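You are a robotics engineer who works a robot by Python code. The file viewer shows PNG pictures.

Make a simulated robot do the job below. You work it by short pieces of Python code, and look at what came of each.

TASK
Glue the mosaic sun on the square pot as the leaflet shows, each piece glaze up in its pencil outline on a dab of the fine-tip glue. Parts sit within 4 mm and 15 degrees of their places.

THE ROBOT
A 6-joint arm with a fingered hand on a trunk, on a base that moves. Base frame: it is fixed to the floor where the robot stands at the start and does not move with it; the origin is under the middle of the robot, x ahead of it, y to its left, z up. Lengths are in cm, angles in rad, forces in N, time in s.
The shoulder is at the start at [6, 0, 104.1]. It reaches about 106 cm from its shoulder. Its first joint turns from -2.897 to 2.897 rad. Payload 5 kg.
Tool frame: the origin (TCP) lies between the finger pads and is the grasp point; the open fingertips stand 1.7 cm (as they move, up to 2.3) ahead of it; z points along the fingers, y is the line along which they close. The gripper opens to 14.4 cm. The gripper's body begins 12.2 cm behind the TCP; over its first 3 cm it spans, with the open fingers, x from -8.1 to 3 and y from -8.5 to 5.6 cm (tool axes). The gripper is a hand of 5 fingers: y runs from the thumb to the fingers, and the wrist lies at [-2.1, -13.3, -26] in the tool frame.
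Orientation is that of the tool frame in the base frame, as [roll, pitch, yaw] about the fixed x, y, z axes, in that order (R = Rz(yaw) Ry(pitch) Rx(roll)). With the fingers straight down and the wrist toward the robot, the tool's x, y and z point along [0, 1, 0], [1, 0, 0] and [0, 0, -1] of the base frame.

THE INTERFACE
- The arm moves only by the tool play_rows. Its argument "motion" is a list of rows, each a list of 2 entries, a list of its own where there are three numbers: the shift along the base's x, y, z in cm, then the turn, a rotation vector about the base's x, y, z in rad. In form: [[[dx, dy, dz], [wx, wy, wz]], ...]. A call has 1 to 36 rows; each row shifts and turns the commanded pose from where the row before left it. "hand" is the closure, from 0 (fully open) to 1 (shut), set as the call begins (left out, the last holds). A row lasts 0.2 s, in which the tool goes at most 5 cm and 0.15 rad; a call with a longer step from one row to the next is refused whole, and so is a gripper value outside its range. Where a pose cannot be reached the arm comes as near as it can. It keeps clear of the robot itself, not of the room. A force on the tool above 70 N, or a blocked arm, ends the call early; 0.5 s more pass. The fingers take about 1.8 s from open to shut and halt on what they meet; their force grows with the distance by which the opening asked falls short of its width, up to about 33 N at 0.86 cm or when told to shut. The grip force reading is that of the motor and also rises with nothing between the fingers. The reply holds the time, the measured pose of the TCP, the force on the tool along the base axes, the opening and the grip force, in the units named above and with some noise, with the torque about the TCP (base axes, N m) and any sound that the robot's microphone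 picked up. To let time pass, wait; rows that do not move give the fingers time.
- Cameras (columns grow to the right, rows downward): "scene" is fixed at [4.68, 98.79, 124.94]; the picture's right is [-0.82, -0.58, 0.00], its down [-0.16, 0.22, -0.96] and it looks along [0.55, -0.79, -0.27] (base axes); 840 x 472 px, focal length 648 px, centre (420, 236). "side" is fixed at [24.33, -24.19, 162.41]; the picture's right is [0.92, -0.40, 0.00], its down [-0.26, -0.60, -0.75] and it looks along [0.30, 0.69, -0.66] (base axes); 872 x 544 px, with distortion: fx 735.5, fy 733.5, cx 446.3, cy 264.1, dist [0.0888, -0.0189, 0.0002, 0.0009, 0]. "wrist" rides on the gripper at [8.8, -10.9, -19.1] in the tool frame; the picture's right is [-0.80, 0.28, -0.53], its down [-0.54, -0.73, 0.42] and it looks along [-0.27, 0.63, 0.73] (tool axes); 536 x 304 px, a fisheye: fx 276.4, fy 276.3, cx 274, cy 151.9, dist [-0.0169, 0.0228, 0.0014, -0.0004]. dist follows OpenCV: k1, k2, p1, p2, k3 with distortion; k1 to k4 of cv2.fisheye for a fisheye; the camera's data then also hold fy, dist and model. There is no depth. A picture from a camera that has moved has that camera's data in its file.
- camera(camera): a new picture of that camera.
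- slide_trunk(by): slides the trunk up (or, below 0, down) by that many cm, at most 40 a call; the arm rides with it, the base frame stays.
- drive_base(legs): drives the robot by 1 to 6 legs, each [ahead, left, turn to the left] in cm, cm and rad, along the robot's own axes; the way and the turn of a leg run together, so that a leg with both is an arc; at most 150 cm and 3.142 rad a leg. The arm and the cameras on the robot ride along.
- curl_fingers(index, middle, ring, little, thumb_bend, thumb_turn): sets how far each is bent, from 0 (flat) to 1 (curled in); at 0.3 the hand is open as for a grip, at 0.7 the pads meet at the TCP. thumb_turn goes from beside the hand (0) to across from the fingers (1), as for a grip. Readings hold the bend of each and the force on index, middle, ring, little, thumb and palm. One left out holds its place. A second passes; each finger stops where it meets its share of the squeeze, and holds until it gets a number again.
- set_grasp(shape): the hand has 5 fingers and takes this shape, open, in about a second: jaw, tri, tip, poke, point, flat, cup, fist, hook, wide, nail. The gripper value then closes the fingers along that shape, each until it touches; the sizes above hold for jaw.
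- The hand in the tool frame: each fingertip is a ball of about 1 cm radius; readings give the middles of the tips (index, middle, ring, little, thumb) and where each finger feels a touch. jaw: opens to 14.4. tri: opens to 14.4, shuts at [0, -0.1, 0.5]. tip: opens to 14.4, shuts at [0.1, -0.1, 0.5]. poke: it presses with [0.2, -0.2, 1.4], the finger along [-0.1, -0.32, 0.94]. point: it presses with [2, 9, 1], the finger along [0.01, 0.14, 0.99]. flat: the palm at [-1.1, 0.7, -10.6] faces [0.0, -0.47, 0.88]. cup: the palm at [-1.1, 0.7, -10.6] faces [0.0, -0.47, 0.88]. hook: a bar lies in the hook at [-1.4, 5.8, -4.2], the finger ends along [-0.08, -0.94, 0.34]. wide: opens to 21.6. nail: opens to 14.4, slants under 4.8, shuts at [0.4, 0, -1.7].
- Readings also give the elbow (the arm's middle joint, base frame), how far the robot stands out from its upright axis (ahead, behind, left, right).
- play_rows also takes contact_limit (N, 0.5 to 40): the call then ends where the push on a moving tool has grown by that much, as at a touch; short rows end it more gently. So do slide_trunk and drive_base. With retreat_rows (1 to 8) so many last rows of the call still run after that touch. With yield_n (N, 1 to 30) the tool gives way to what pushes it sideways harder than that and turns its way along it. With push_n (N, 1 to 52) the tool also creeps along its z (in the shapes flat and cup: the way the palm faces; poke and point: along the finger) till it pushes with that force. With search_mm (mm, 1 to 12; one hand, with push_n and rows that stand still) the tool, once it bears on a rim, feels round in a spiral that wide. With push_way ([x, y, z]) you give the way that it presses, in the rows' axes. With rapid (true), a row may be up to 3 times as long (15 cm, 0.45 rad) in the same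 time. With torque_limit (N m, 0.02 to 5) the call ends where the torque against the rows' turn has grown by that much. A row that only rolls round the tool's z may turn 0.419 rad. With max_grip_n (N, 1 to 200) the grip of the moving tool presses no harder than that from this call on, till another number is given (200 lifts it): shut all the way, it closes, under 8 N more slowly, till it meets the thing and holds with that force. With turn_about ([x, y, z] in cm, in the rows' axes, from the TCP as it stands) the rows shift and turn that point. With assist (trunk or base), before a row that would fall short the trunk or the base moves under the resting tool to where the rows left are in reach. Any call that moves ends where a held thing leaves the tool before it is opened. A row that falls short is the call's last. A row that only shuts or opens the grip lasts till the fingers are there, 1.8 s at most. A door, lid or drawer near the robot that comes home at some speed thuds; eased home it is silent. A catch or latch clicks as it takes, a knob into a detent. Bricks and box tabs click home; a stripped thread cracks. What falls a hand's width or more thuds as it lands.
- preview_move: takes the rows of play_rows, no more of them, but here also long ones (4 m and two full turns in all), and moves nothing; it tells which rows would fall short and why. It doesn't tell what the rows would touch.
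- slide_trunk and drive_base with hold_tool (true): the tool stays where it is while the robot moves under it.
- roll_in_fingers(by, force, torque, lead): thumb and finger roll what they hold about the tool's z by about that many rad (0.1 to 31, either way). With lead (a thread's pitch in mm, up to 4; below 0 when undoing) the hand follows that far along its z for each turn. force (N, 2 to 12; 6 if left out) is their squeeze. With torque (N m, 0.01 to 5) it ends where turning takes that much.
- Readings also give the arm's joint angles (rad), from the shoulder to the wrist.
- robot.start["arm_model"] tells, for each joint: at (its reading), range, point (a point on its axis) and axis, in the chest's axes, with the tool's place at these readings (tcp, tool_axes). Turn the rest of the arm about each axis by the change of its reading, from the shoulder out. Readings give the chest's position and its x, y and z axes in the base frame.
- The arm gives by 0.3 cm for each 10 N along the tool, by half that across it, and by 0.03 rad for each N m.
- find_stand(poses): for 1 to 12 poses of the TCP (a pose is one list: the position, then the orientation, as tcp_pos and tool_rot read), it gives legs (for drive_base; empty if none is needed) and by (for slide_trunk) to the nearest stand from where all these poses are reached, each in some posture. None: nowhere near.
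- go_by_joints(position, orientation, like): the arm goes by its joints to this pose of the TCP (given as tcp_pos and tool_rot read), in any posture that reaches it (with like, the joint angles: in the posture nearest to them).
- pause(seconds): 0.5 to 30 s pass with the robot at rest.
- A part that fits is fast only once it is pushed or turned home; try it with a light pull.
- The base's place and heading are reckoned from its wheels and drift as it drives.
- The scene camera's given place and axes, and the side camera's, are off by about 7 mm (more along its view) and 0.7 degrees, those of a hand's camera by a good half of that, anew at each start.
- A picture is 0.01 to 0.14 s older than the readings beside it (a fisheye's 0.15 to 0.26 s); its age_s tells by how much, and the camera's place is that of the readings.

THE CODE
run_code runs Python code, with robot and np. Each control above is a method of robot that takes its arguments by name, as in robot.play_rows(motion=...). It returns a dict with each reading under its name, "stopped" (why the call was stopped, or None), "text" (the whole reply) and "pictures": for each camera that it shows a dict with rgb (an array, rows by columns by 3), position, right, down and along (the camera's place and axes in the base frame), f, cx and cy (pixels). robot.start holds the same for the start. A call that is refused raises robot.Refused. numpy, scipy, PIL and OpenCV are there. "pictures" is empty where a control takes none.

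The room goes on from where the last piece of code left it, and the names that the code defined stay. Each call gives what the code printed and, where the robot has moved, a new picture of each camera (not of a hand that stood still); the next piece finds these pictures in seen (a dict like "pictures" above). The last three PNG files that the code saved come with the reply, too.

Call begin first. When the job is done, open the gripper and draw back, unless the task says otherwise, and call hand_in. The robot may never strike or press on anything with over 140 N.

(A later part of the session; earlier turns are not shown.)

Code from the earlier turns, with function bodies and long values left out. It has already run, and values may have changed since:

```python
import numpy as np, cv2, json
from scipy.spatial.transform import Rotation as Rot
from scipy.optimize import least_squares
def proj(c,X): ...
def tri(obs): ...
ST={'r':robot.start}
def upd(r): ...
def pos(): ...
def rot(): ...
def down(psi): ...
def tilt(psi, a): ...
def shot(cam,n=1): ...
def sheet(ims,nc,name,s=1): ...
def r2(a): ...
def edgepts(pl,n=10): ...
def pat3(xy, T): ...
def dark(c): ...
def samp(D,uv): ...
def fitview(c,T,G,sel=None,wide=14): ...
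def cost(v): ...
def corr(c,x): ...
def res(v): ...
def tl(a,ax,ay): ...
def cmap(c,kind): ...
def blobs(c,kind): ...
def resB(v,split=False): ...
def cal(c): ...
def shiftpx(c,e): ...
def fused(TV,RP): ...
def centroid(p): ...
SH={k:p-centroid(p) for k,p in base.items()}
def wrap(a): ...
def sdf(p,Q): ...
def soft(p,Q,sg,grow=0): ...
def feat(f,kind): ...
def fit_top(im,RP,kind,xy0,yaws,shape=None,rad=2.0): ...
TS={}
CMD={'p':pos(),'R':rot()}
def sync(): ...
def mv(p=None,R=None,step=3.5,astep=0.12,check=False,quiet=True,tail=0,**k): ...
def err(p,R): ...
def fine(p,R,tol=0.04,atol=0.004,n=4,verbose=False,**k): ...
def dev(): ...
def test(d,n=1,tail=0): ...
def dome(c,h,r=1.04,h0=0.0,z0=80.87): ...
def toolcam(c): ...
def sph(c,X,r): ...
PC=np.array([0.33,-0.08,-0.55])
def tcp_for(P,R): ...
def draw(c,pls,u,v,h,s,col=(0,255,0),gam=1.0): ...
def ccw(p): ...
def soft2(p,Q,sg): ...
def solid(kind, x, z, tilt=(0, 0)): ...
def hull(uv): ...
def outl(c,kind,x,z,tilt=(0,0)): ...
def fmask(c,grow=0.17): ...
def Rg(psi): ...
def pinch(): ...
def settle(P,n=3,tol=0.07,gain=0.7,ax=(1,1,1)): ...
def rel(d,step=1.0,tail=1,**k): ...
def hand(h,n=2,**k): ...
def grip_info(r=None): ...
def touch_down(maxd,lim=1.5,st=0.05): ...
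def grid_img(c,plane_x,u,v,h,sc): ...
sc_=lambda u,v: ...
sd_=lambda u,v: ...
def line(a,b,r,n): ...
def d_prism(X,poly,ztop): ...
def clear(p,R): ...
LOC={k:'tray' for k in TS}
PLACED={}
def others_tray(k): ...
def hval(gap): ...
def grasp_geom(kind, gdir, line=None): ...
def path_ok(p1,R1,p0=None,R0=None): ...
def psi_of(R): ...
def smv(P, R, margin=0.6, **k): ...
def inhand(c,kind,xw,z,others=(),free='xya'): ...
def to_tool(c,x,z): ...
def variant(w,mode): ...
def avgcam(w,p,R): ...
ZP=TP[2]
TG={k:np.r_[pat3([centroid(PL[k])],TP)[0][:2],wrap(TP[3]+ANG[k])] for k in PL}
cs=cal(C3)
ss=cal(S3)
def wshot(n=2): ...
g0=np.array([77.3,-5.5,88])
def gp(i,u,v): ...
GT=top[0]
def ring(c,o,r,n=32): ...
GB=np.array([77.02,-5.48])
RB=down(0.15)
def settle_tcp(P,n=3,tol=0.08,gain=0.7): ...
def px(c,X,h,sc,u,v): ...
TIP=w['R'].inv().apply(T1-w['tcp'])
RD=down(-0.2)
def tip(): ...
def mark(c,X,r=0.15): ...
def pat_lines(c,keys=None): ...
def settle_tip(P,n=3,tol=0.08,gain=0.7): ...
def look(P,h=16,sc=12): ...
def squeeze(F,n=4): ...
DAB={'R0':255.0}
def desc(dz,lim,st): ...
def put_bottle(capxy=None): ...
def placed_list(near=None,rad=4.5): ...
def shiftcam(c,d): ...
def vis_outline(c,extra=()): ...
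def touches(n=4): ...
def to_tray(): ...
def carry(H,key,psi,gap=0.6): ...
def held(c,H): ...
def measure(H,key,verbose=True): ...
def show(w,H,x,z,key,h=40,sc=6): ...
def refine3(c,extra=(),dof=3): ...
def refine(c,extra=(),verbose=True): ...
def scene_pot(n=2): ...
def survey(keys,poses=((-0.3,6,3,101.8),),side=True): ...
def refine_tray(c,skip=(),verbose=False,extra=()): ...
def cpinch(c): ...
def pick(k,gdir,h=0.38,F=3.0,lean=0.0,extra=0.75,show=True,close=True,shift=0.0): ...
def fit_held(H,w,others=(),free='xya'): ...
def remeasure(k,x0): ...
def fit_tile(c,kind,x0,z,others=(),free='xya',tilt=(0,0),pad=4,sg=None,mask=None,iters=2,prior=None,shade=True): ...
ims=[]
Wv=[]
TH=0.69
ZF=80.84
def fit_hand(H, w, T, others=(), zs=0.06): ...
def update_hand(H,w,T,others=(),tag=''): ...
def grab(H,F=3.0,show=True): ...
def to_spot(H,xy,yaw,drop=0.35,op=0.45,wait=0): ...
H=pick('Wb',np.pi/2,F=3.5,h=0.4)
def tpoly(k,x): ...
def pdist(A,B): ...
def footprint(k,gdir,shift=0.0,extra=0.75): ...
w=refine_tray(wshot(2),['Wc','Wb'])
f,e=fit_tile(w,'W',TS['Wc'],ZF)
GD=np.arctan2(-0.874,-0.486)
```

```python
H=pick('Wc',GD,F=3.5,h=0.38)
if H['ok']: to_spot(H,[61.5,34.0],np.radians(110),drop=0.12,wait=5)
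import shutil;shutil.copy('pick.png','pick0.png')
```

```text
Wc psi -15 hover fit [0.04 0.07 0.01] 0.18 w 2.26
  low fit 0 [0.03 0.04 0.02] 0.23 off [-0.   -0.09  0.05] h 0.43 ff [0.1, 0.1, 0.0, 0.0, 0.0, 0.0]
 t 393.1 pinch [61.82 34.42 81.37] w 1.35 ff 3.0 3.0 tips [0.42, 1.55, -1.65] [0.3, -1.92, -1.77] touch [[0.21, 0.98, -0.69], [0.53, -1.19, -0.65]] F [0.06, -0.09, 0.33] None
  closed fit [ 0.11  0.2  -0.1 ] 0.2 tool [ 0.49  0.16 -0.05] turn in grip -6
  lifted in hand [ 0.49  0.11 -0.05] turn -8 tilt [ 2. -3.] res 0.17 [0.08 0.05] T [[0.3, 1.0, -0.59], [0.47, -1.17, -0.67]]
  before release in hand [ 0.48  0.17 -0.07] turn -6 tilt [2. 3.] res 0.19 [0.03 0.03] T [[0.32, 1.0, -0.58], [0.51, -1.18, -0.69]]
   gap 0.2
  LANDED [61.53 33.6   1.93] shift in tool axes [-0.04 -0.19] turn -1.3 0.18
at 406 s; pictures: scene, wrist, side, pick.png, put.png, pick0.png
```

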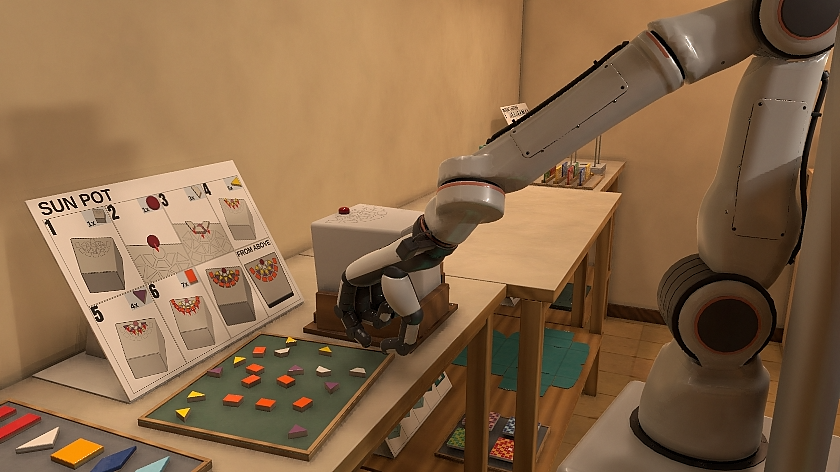

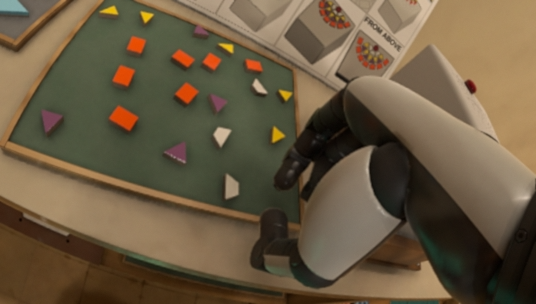

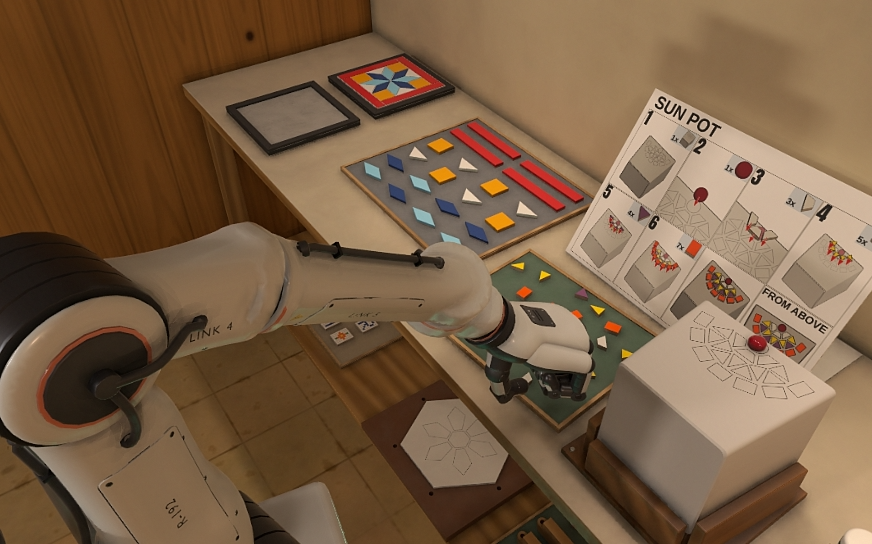

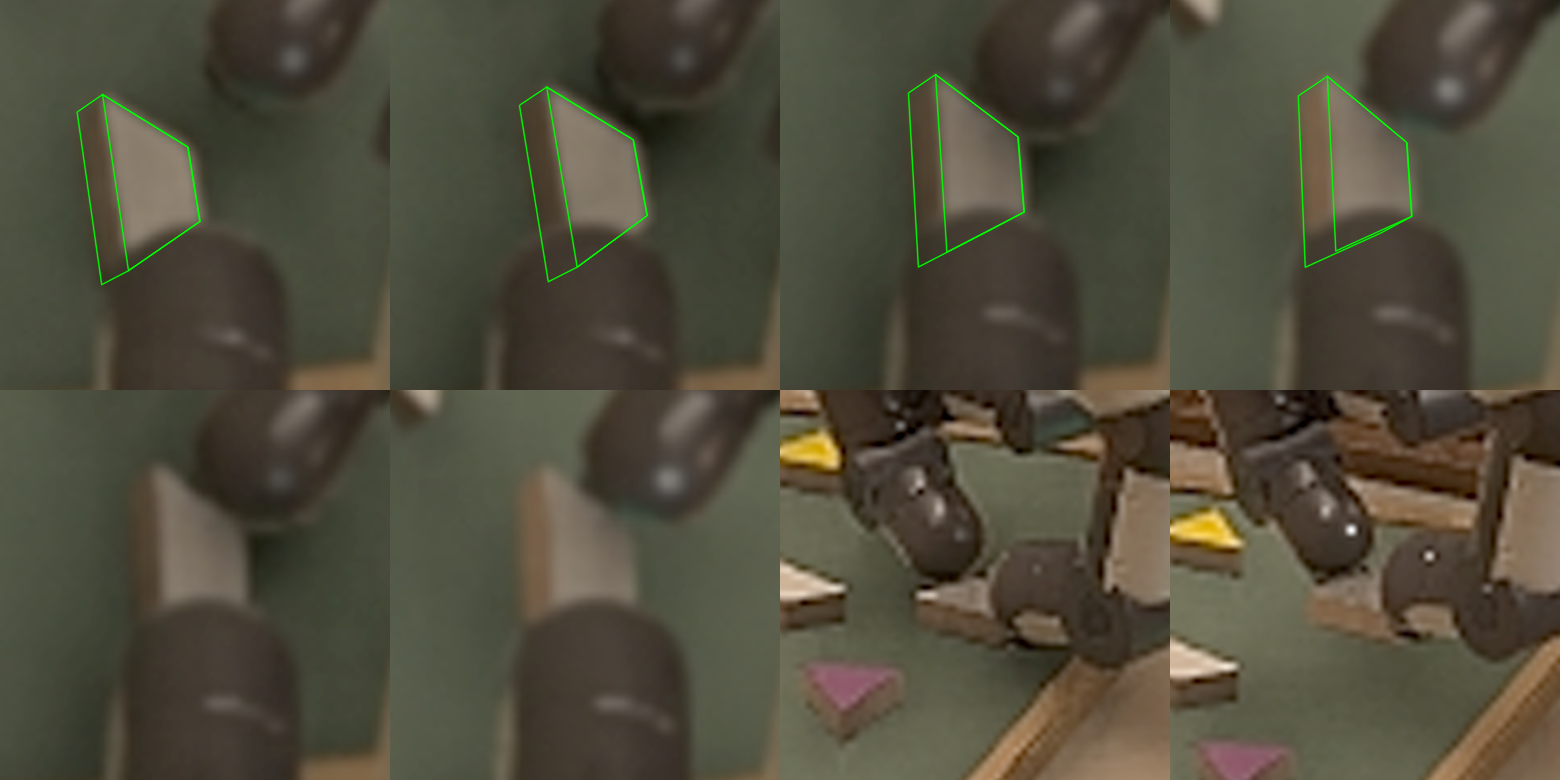

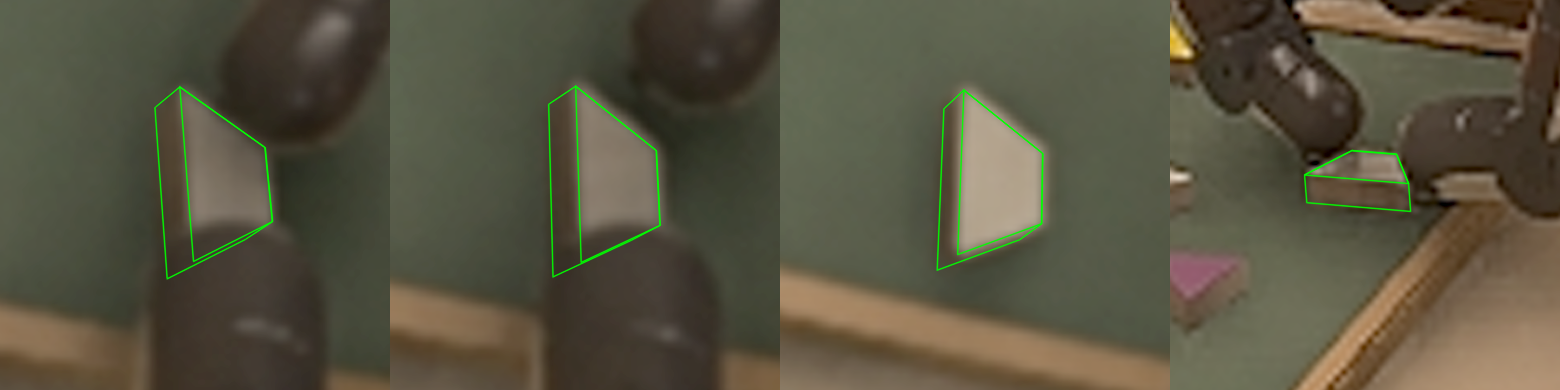

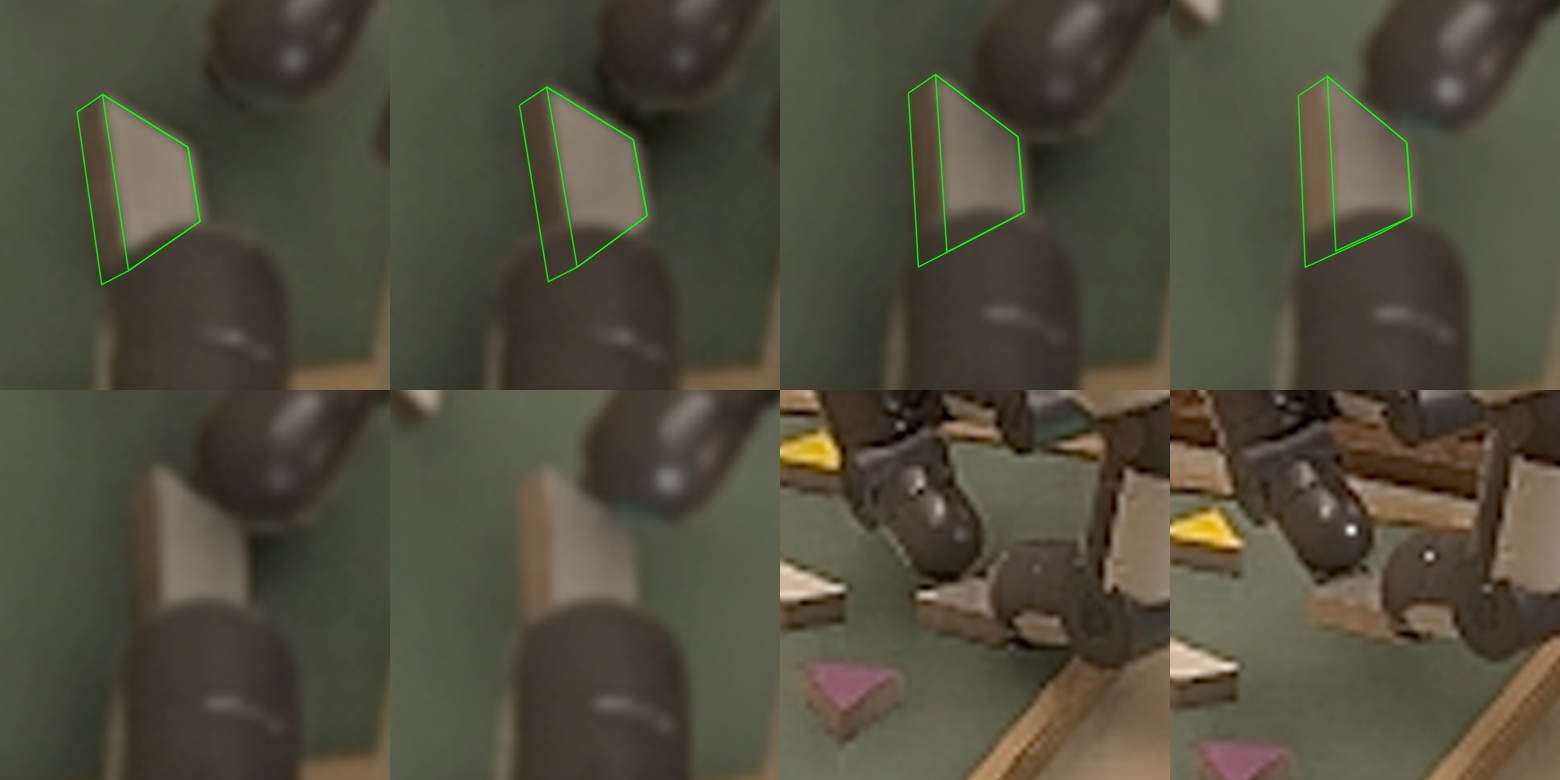

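```python
if LOC['Wc']=='tray':
    H=pick('Wa',0.0,F=3.5,h=0.4,shift=0.3)
    if H['ok']: to_spot(H,[65.0,53.0],np.radians(-88),drop=0.3)
```

```text
Wa psi -28 hover fit [0.03 0.08 0.02] 0.15 w 1.17
  low fit 1 [-0.    0.06  0.  ] 0.23 off [0.08 0.01 0.01] h 0.41 ff [0.0, 0.1, 0.1, 0.1, 0.1, 0.0]
 t 412.2 pinch [75.23 35.82 81.28] w 0.56 ff 3.1 3.1 tips [0.33, 1.28, -1.7] [0.25, -1.45, -1.73] touch [[-0.28, 0.65, -0.7], [-0.23, -0.54, -0.69]] F [0.0, 0.27, 0.28] None
  closed fit [-0.01  0.    0.06] 0.26 tool [ 0.06  0.02 -0.16] turn in grip 3
  lifted in hand [ 0.07  0.03 -0.17] turn 3 tilt [-1.  1.] res 0.23 [0.01 0.01] T [[-0.17, 0.61, -0.67], [-0.25, -0.63, -0.68]]
  before release in hand [ 0.07  0.04 -0.16] turn 4 tilt [-3.  0.] res 0.26 [ 0.01 -0.01] T [[-0.22, 0.62, -0.76], [-0.3, -0.61, -0.73]]
   gap 0.25
  LANDED [65.09 52.86 -1.54] shift in tool axes [-0.16 -0.12] turn -0.5 0.17
at 422 s; pictures: scene, wrist, side, pick.png, put.png
```

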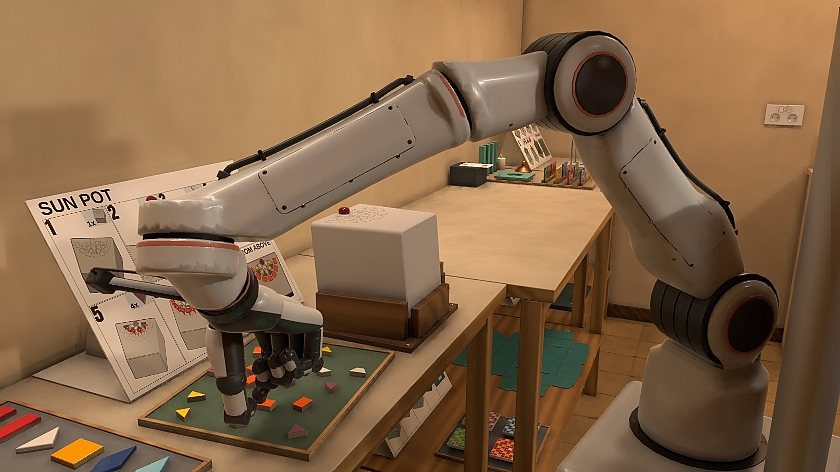

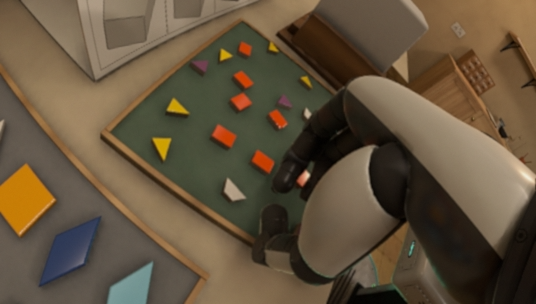

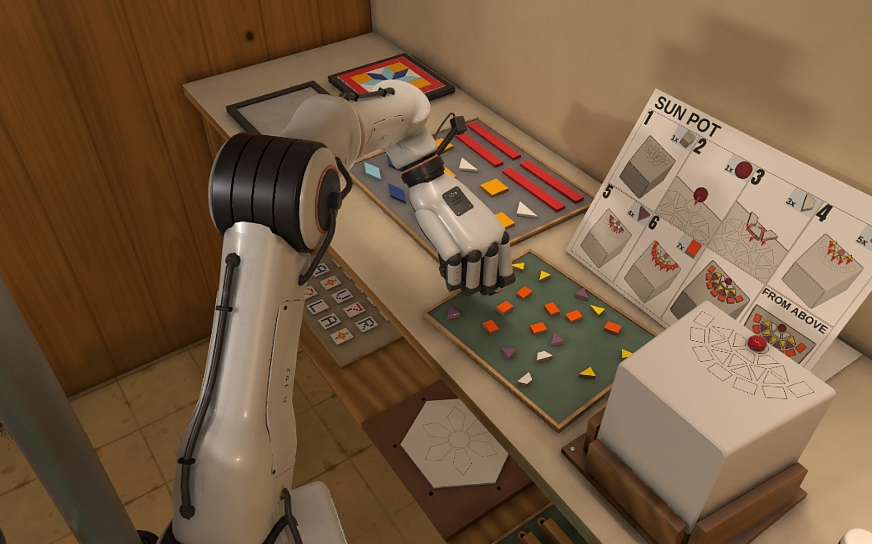

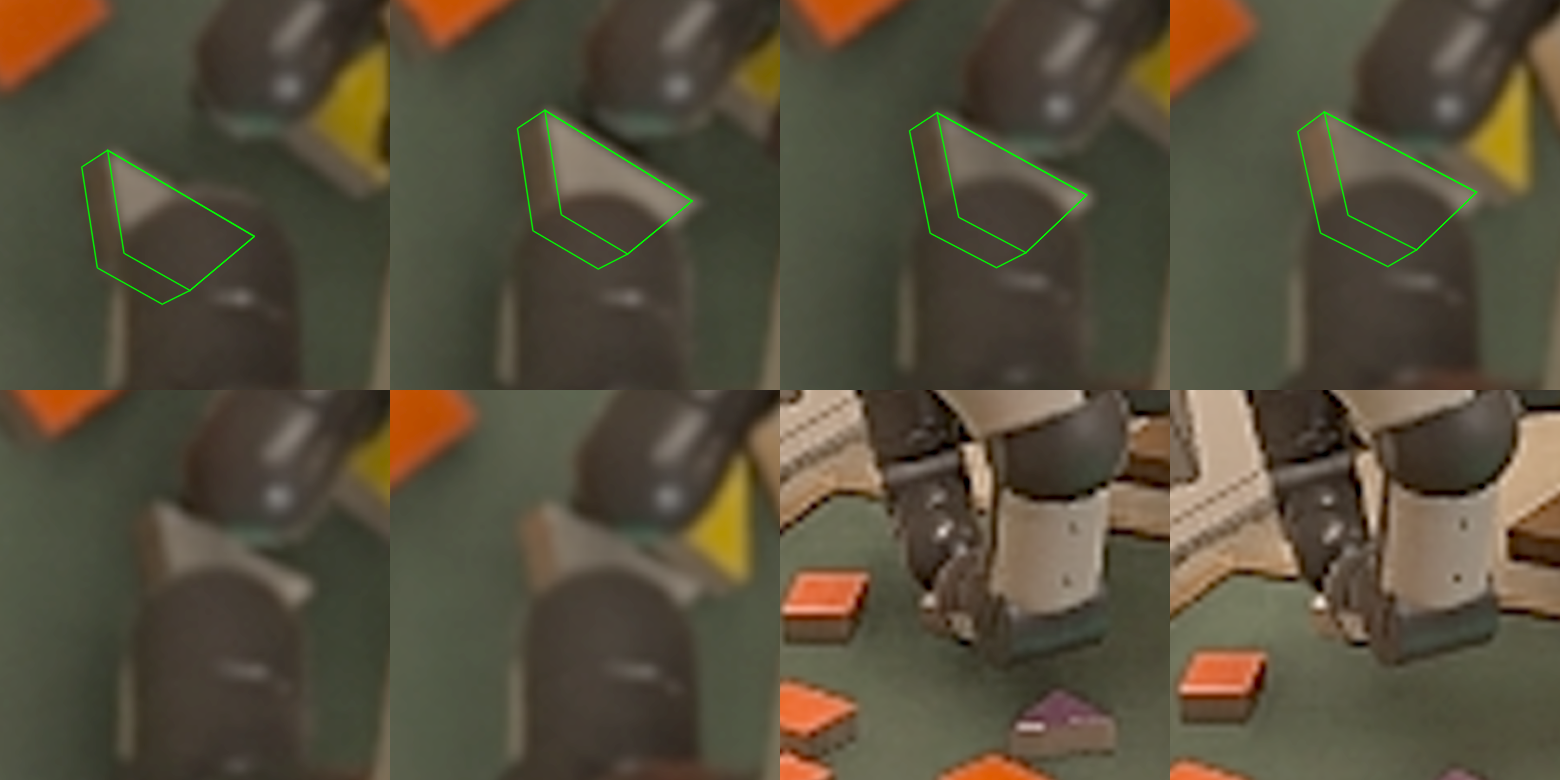

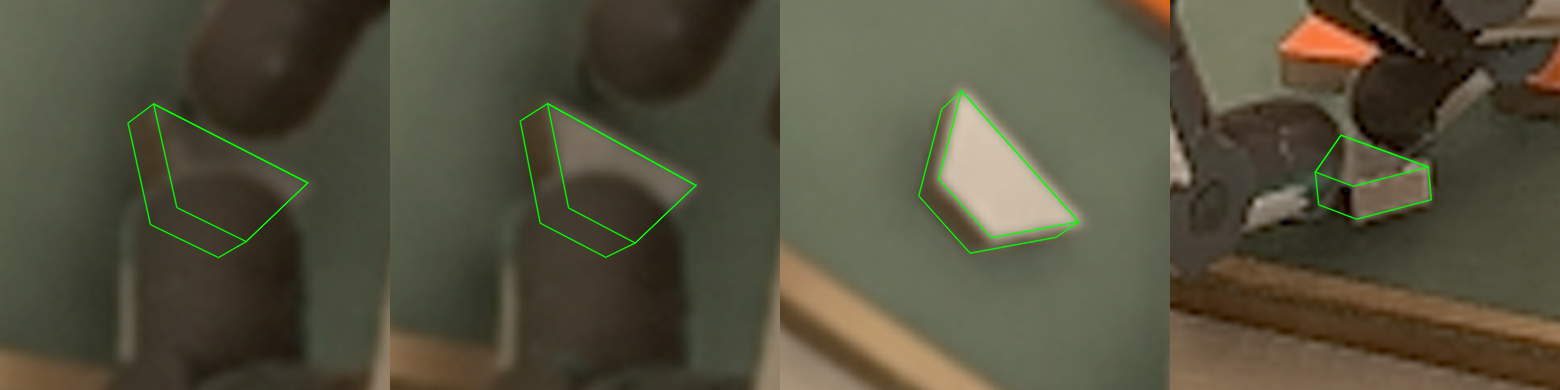

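```python
def cone(c,X,L=1.7):
    return hull(np.vstack([ring(c,X,0.1,12),ring(c,X+[0,0,L],0.1+0.15*L,12)]))
def fit_tip(cams,X0):
    def prep(X):
        o=[]
        for c in cams:
            u=proj(c,X+[0,0,0.15])[0];rad=5.5 if c.get('model') is None else 5.0
            vv,uu=np.mgrid[int(u[1])-8:int(u[1])+9,int(u[0])-8:int(u[0])+9];Q=np.c_[uu.ravel(),vv.ravel()].astype(float);k=np.linalg.norm(Q-u,axis=1)<rad
            o.append((c,Q[k],c['fl'][vv.ravel()[k],uu.ravel()[k]].mean(1)))
        return o
    X=np.array(X0,float);us=[]
    for c in cams:  # coarse: lowest dark pixel near the expected tip
        u=proj(c,X)[0];d=proj(c,X-[0,0,1])[0]-u;d/=np.linalg.norm(d)
        vv,uu=np.mgrid[int(u[1])-7:int(u[1])+8,int(u[0])-7:int(u[0])+8];g=c['fl'][vv,uu].mean(2);k=g<0.55*np.percentile(g,70)
        Q=np.c_[uu[k],vv[k]];s=Q@d;us.append((c,Q[s>s.max()-1.0].mean(0)))
    X=tri(us)[0]
    for it in range(2):
        D=prep(X)
        def rs(X):
            o=[]
            for c,Q,y in D:
                m=soft2(cone(c,X),Q,0.45);q=Q-Q.mean(0);A=np.c_[1-m,(1-m)[:,None]*q];yy=y-m*25
                o.append(A@np.linalg.lstsq(A,yy,rcond=None)[0]-yy)
            return np.concatenate(o)
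        X=least_squares(rs,X,loss='soft_l1',f_scale=10,x_scale=0.1,jac=lambda v:np.array([(rs(v+0.02*e)-rs(v-0.02*e))/0.04 for e in np.eye(3)]).T).x
    return X
def leave_tray():
    P0=CMD['p']+CMD['R'].apply(PC)
    if P0[2]<ZP+2 and P0[1]>26:
        a=np.clip(psi_of(CMD['R']),-0.6,0.6)
        if P0[2]<ZF+3: smv(np.r_[P0[:2],ZF+3.5],CMD['R'],step=2)
        smv([min(P0[0],70),np.clip(P0[1],37,48),ZP+5],Rg(a),step=4,astep=0.14)
BT={}
def get_bottle():
    global TIP
    leave_tray()
    if CMD['p'][2]<102.5: mv(np.r_[CMD['p'][:2],103],step=2)
    mv([GB[0]-1,GB[1],103.5],RB,step=4.5,astep=0.14,check=True)
    upd(robot.set_grasp(shape='tri'))
    mv(np.r_[GB,96],step=2.5,hand=0.62,max_grip_n=6,tail=1);w=wshot(1);BT['before']=draw(w,[ring(w,GT-[0,0,.1],1.75)],*proj(w,g0)[0],50,3.9)
    e=GB-w['tcp'][:2];rel(np.r_[0.8*e,-5.9],step=1.2);settle_tcp(np.r_[GB,90.05],n=2,tol=0.1)
    if max(ST['r']['finger forces'])>1.5: raise RuntimeError('finger touches the bottle early')
    r=hand(1.0,n=3,max_grip_n=6)
    if not(2.3<r['width']<3.2): raise RuntimeError('bottle grip %s'%r['text'])
    BT['z']=pos()[2]
    rel([0,0,3.5],step=0.7,tail=0);mv(np.r_[GB,111],step=3.5)
    mv([70,2,111],RD,step=3,tail=2);r=ST['r']
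    c=cal(shot('scene',2));s=cal(shot('side',2));w=wshot(1)
    X=fit_tip([c,s],w['tcp']+w['R'].apply([0,0.1,8.6]));TIP=w['R'].inv().apply(X-w['tcp']);print('tip',TIP.round(2),r['finger forces'],r['width'],'t',r['clock'])
    BT['tip']=[draw(q,[cone(q,X)],*proj(q,X)[0],15,13,gam=0.8) for q in(c,s)]
    if np.abs(TIP-[0,0,8.6]).max()>0.6: raise RuntimeError('tip is off')
get_bottle();sheet([BT['before']]+BT['tip'],3,'a.png')
```

```text
tip [0.21 0.21 8.55] [4.2, 1.9, 0.0, 0.0, 5.8, 0.0] 2.55 t 438.6
at 439 s; pictures: scene, wrist, side, a.png
```

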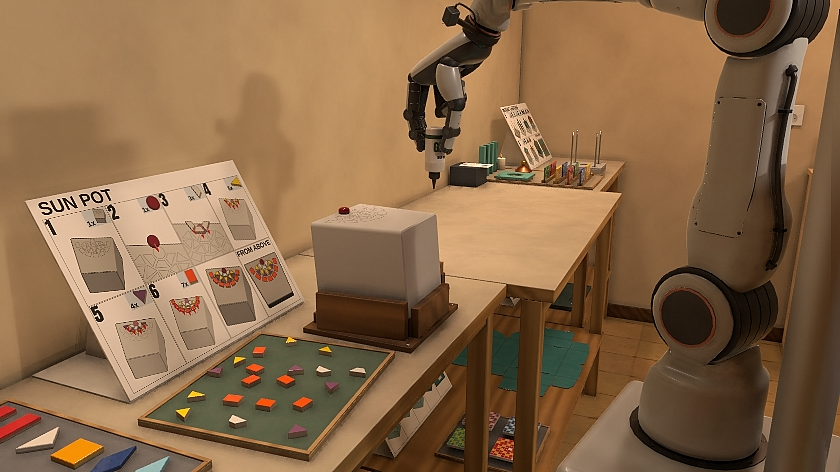

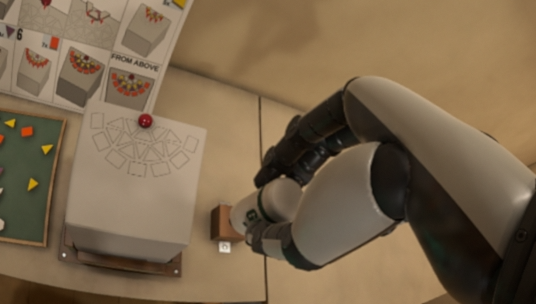

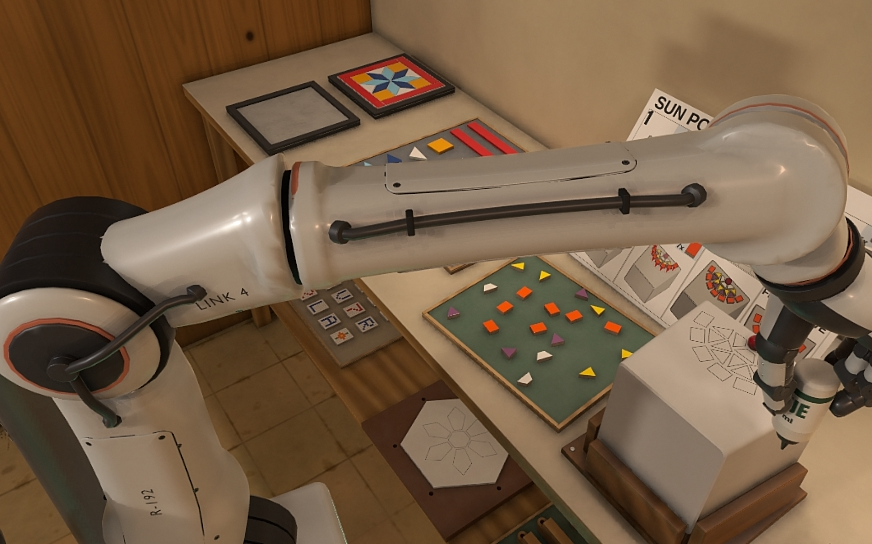

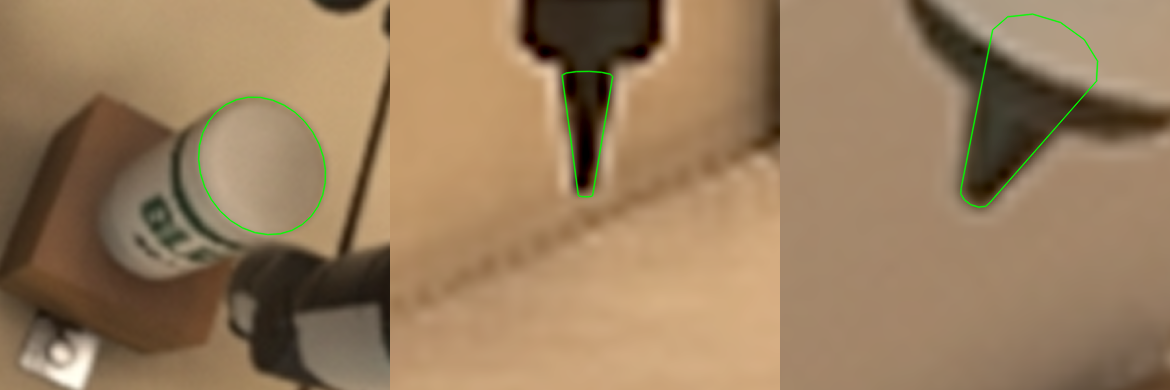

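```python
def dab(key,off=(0,0)):
    xy=TG[key][:2]+off
    mv(np.r_[xy,ZP+3.0]-RD.apply(TIP),RD,step=3.5,check=True)
    mv(np.r_[xy,ZP+1.2]-RD.apply(TIP),step=1.0,tail=1)
    for i in range(3):
        w=wshot(1);X=w['tcp']+w['R'].apply(TIP);e=xy-X[:2]
        if i==0: rel(np.r_[0.85*e,ZP+0.35-X[2]],step=0.35)
        elif np.abs(e).max()>0.1: rel(np.r_[0.7*e,0])
        else: break
    r=touch_down(0.9,lim=1.5,st=0.04)
    if not r['stopped']: print('NO TOUCH')
    z=tip()[2];r=upd(robot.pause(seconds=1.0));DAB[key]=r['clock'];print('dab',key,'tip at',(tip()-np.r_[xy,ZP]).round(2),r['mean force'],'t',r['clock'])
    rel([0,0,2.5],step=0.6,tail=0)
    s=cal(shot('side',2));w=wshot(2);X=np.r_[xy,ZP]
    BT['dab']=[draw(q,[ring(q,X,0.55)],*proj(q,X)[0],19.5,10,gam=0.8) for q in(s,w)]
def after_bottle():
    w=wshot(1);BT['after']=draw(w,[ring(w,GT-[0,0,.1],1.75)],*proj(w,g0)[0],50,3.9)
    mv(np.r_[CMD['p'][:2],104],step=3);upd(robot.set_grasp(shape='nail'))
def fetch(k,gdir,**kw):
    a=wrap(TS[k][2]+gdir);y=float(np.clip(TS[k][1],38,48))
    mv([67,y,104],Rg(np.clip(a,-0.7,0.6)),step=4.8,astep=0.14,check=True,hand=0.85)
    return pick(k,gdir,**kw)
BIAS=np.array([-0.07,-0.12,0]);ADJ={}
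def goal(key,H,drop):
    g=TG[key]+ADJ.get(key,0)
    if drop: g=g-np.r_[CMD['R'].apply(BIAS)[:2],0]
    return g
def yawerr(H,a): return wrap(2*a)/2 if H['kind']=='O' else wrap(a)
def measure(H,key,drop,inhand=True,tag=''):
    T=touches(3) if inhand else None
    w=wshot(2);x,z=held(w,H);w0=w;w=refine(w,[(H['kind'],x,z)],False)
    if inhand: update_hand(H,w,T,placed_list(),tag)
    x,z=held(w,H);e=goal(key,H,drop)-x;e[2]=yawerr(H,e[2]);r=ST['r']
    print('  %s err'%tag,e[:2].round(2),round(np.degrees(e[2]),1),'gap',round(z-ZP,2),'nail',round(cpinch(w)[2]-ZP,2),'ref',(w['position']-w0['position']).round(2),'F',r.get('mean force',r['force'])[2],r['finger forces'][0],r['finger forces'][4],'t',r['clock'])
    return w,x,z,e
def correct(H,e,dz=0.0,gain=0.85,turn=True,step=0.35):
    R=CMD['R'];R2=Rot.from_euler('z',e[2])*R if turn and abs(e[2])>np.radians(2.5) else R
    mv(CMD['p']+R.apply(H['t'])-R2.apply(H['t'])+np.r_[gain*e[:2],dz],R2,step=step,astep=0.05,tail=1)
def align(H,key,drop):
    psi=wrap(TG[key][2]-H['a'])
    if H['kind']=='O' and not -1.4<psi<1.72: psi=wrap(psi+np.pi)
    print('place psi',round(np.degrees(psi)))
    carry(H,key,psi,gap=0.7)
    w,x,z,e=measure(H,key,drop,tag='high');correct(H,e,ZP+0.95-z)
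    w,x,z,e=measure(H,key,drop,tag='mid')
    if np.abs(e[:2]).max()>0.13 or abs(e[2])>0.07: correct(H,e,gain=0.75);w,x,z,e=measure(H,key,drop,False,'mid2')
    want=lambda w,z:(ZP+TH+0.08-cpinch(w)[2]) if drop else (ZP+0.25-z)
    correct(H,e,want(w,z)+0.08,gain=0.5,turn=False,step=0.2)
    for i in range(4):
        w,x,z,e=measure(H,key,drop,i==0,'low');dz=want(w,z);r=ST['r']
        if r.get('mean force',r['force'])[2]>1.8: print('  CONTACT');break
        if i==3 or (np.abs(e[:2]).max()<0.09 and abs(dz)<0.08): break
        correct(H,e,0.7*dz,gain=0.65,turn=False)
    H['last']=(w,x,z);s=cal(shot('side',2));c=scene_pot();X=np.r_[x[:2],z];tl_=H.get('tilt',(0,0))
    ims=[draw(w,outl(w,H['kind'],x,z,tl_)+pat_lines(w,[key]),272,203,30,6.5,gam=0.7),draw(w,[],272,203,30,6.5,gam=0.7)]+[draw(q,outl(q,H['kind'],x,z,tl_),*proj(q,X)[0],19.5,10,gam=0.7) for q in(s,c)]
    sheet(BT['dab']+[BT['tip'][1],BT['after']]+ims,4,'align.png')
dab('W0');put_bottle();after_bottle()
H=fetch('Wc',GD,F=3.5,h=0.36)
if H['ok']: align(H,'W0',False)
```

```text
dab W0 tip at [-0.17  0.1  -0.16] [-0.32, 0.1, 0.06] t 446.5
cap err [-0.039  0.096]
  in to 90.04 [1.7, 0.0, -0.7] [0.0, -0.07, 0.0] True
  open 5.27 [0.1, 0.0, 0.1, 0.0, 0.1, 0.1]
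Wc psi -9 hover fit [ 0.07  0.08 -0.  ] 0.16 w 2.12
  low fit 2 [0.03 0.04 0.01] 0.24 off [ 0.01 -0.07 -0.06] h 0.31 ff [0.1, 0.0, 0.0, 0.0, 0.0, 0.0]
 t 474.0 pinch [61.3  33.66 81.18] w 1.41 ff 3.1 3.2 tips [0.39, 1.66, -1.59] [0.36, -1.98, -1.82] touch [[0.07, 0.98, -0.67], [0.07, -1.19, -0.76]] F [-0.07, 0.05, 0.43] None
  closed fit [0.05 0.05 0.08] 0.23 tool [ 0.34  0.16 -0.19] turn in grip 5
  lifted in hand [ 0.38  0.13 -0.21] turn 1 tilt [ 2. -0.] res 0.19 [-0.01  0.  ] T [[0.11, 0.96, -0.8], [0.24, -1.17, -0.68]]
place psi 12
  high in hand [ 0.4   0.19 -0.22] turn 2 tilt [1. 6.] res 0.22 [0.02 0.03] T [[0.08, 1.03, -0.75], [0.29, -1.09, -0.71]]
  high err [-0.18  0.14] -1.4 gap 1.5 nail 1.83 ref [ 0.06 -0.04 -0.03] F -0.04 2.6 2.6 t 482.2
  mid in hand [ 0.39  0.16 -0.25] turn 1 tilt [3. 7.] res 0.22 [0.01 0.05] T [[0.1, 0.99, -0.69], [0.34, -1.08, -0.7]]
  mid err [0.03 0.01] -0.5 gap 0.94 nail 1.25 ref [-0.01 -0.   -0.06] F -0.3 2.7 2.5 t 483.6
  low in hand [ 0.37  0.17 -0.26] turn 1 tilt [2. 9.] res 0.23 [-0.01  0.01] T [[0.11, 0.98, -0.66], [0.27, -1.09, -0.68]]
  low err [ 0.05 -0.01] -0.3 gap 0.45 nail 0.75 ref [ 0.01  0.07 -0.  ] F 0.26 2.5 2.5 t 485.3
  low err [0.04 0.  ] -0.2 gap 0.41 nail 0.7 ref [-0.13 -0.02  0.11] F 0.5 3.8 2.6 t 485.8
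  low err [-0.05 -0.06] -0.2 gap 0.27 nail 0.56 ref [-0.04  0.04 -0.01] F 0.7 4.4 2.8 t 486.3
at 486 s; pictures: scene, wrist, side, pick.png, align.png
```

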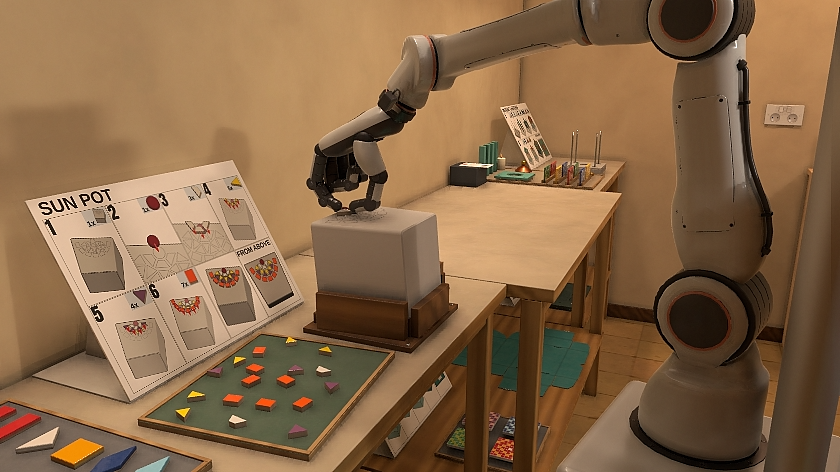

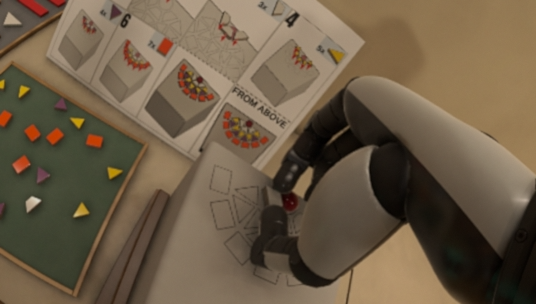

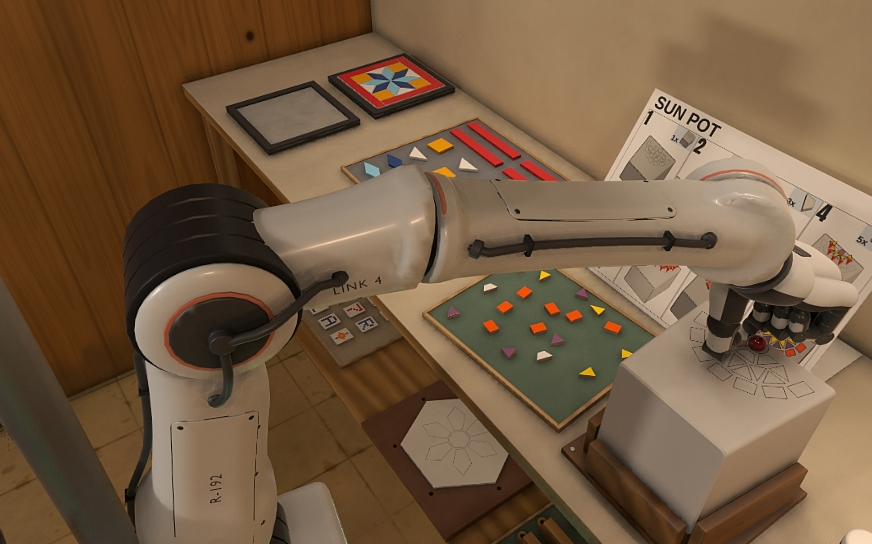

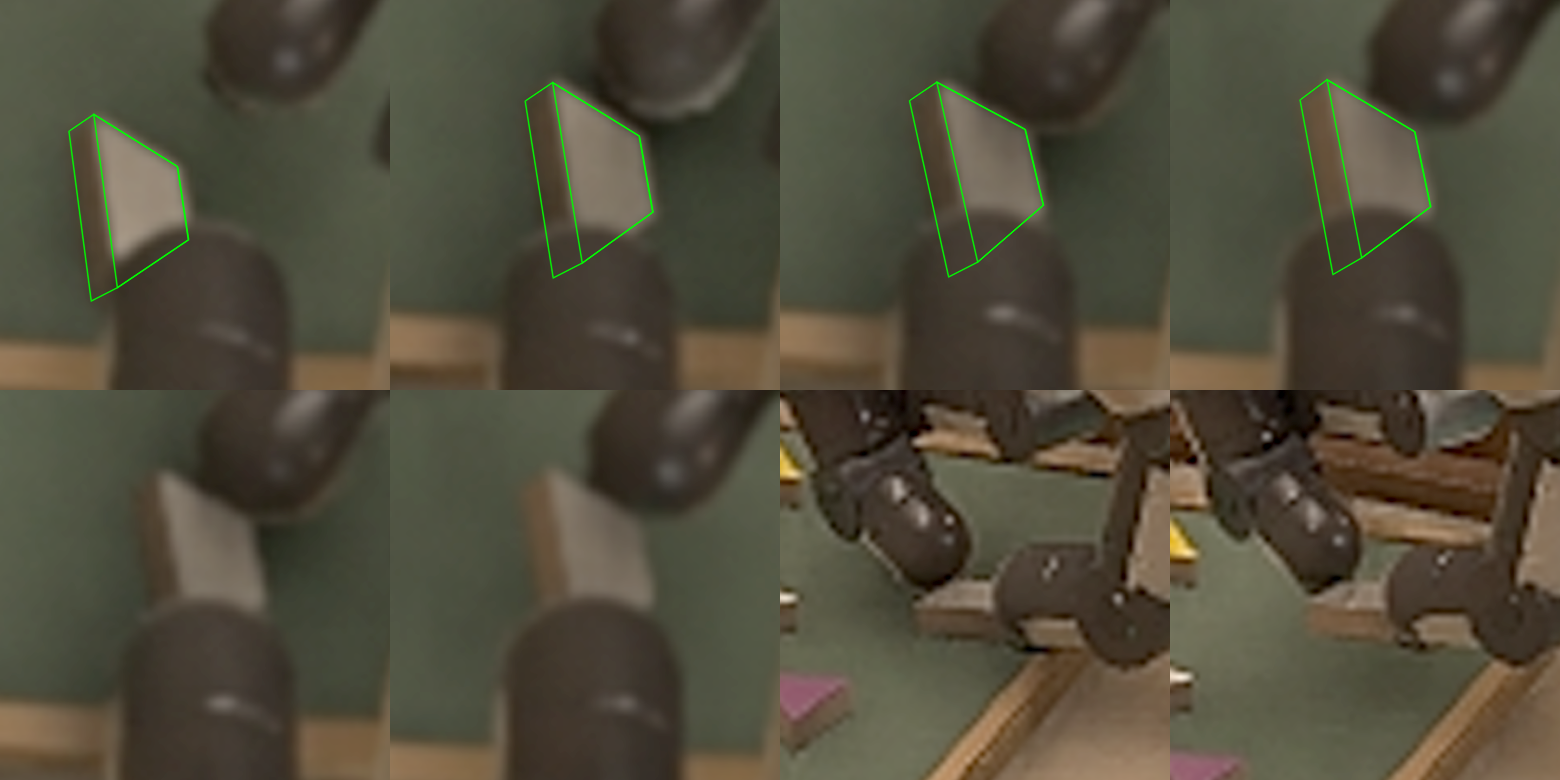

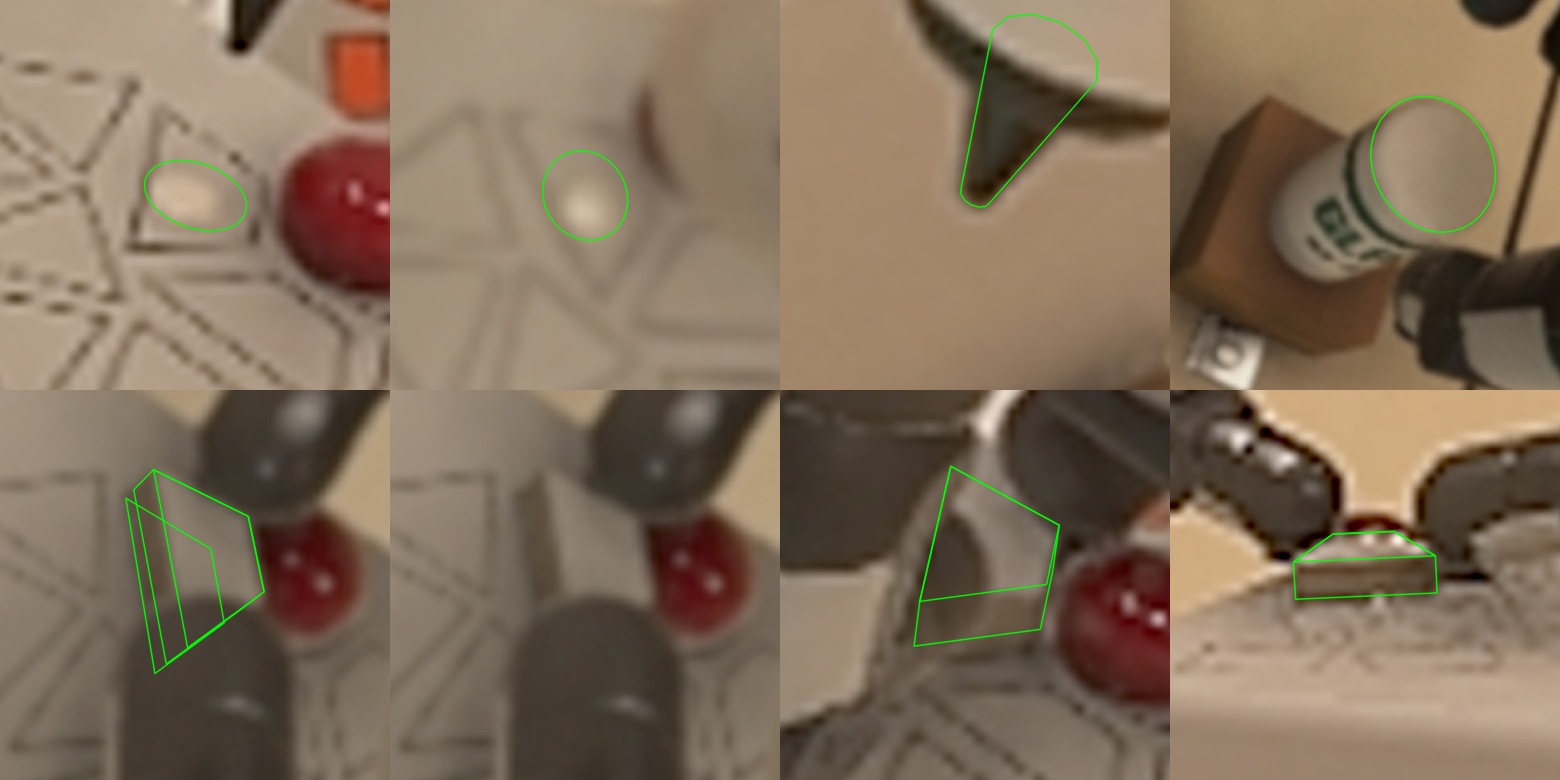

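```python
def release(H,key,op=0.45):
    wd=ST['r']['width'];r=hand(1-(wd+0.15+op)/14.4,n=2);print('released',key,'t',r['clock'],'dab age',round(r['clock']-DAB[key]),'ff',r['finger forces'][0],r['finger forces'][4])
    LOC[H['k']]='pot';H['wrel']=wshot(1);rel([0,0,1.2],step=0.4,tail=0)
    PLACED[key]=TG[key]+ADJ.get(key,0)
def survey1(key,pose=None):
    a,dx,dy,z=pose or (-0.3,6,1,101.8)
    P=TG[key][:2]-dx*np.array([-np.sin(a),np.cos(a)])-dy*np.array([np.cos(a),np.sin(a)])
    mv([P[0],P[1],z],down(a),step=3,astep=0.14,tail=1);w=refine(wshot(2),verbose=False)
    oth=[o for o in placed_list(PLACED[key]) if o[1] is not PLACED[key]]
    f,e=fit_tile(w,key[0],PLACED[key],ZP,oth,pad=3);ft,e2=fit_tile(w,key[0],f,ZP,oth,pad=3,free='xyauv',prior=[1,1,1,1,.15,.15])
    d=f[:3]-TG[key];d[2]=wrap(2*d[2])/2 if key[0]=='O' else wrap(d[2]);PLACED[key]=TG[key]+d
    print('SET',key,'off',d[:2].round(2),'|%.2f|'%np.linalg.norm(d[:2]),'turn',round(np.degrees(d[2]),1),'tilt',np.degrees(ft[4:]).round(),'res',round(e,2));return w,f
def press(key,psi,F=3.0):
    R=tilt(psi,-0.04);ti=np.array(ST['r']['fingertips'][0]);C=ti+[0.35,-0.3,1.08]
    mv(np.r_[PLACED[key][:2],ZP+TH+1.2]-R.apply(C),R,step=2.5,astep=0.14,tail=1)
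    w=wshot(1);X=w['tcp']+w['R'].apply(C);rel(np.r_[0.85*(PLACED[key][:2]-X[:2]),ZP+TH+0.3-X[2]],step=0.35)
    for i in range(14):
        r=rel([0,0,-0.07],tail=1)
        if r['finger forces'][0]>F-0.6 or r['finger forces'][4]>2 or r['force'][2]>6: break
    r=upd(robot.pause(seconds=1.5));t=r.get('touch',[None]*5)[0]
    c=None if t is None else (pos()+rot().apply(t)-np.r_[PLACED[key][:2],ZP]).round(2)
    print('  pressed',r['finger forces'][0],r['finger forces'][4],'Fz',r['mean force'][2],'at',c,'t',r['clock'])
    rel([0,0,1.8],step=0.6,tail=0)
def finish(H,key,pose=None):
    psi=psi_of(CMD['R']);release(H,key)
    a=float(np.clip(psi,-0.9,1.1));pose=pose or (a,4.5,1.0,101.3)
    w0,f0=survey1(key,pose)
    if np.linalg.norm(PLACED[key][:2]-TG[key][:2])>0.33: print('CHECK before pressing')
    else: press(key,psi)
    w,f=survey1(key,(-0.3,6,2,101.8));s=cal(shot('side',2));c=scene_pot();X=np.r_[f[:2],ZP+0.4]
    sheet([draw(q,outl(q,key[0],g,ZP)[:1]+pat_lines(q,[key]),*proj(q,X)[0],19.5,10,gam=0.8) for q,g in((w0,f0),(w,f),(s,f),(c,f))]+[draw(q,[],*proj(q,X)[0],39,5,gam=0.8) for q in(w0,w,s,c)],4,'set.png')
finish(H,'W0')
```

```text
released W0 t 487.5 dab age 41 ff 2.1 0.1
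SET W0 off [-0.02  0.05] |0.06| turn -3.7 tilt [-3.  7.] res 0.27
  pressed 2.6 0.1 Fz 2.57 at [ 0.91 -1.05  1.14] t 494.3
SET W0 off [0.01 0.05] |0.06| turn -3.6 tilt [-5.  6.] res 0.27
at 497 s; pictures: scene, wrist, side, set.png
```

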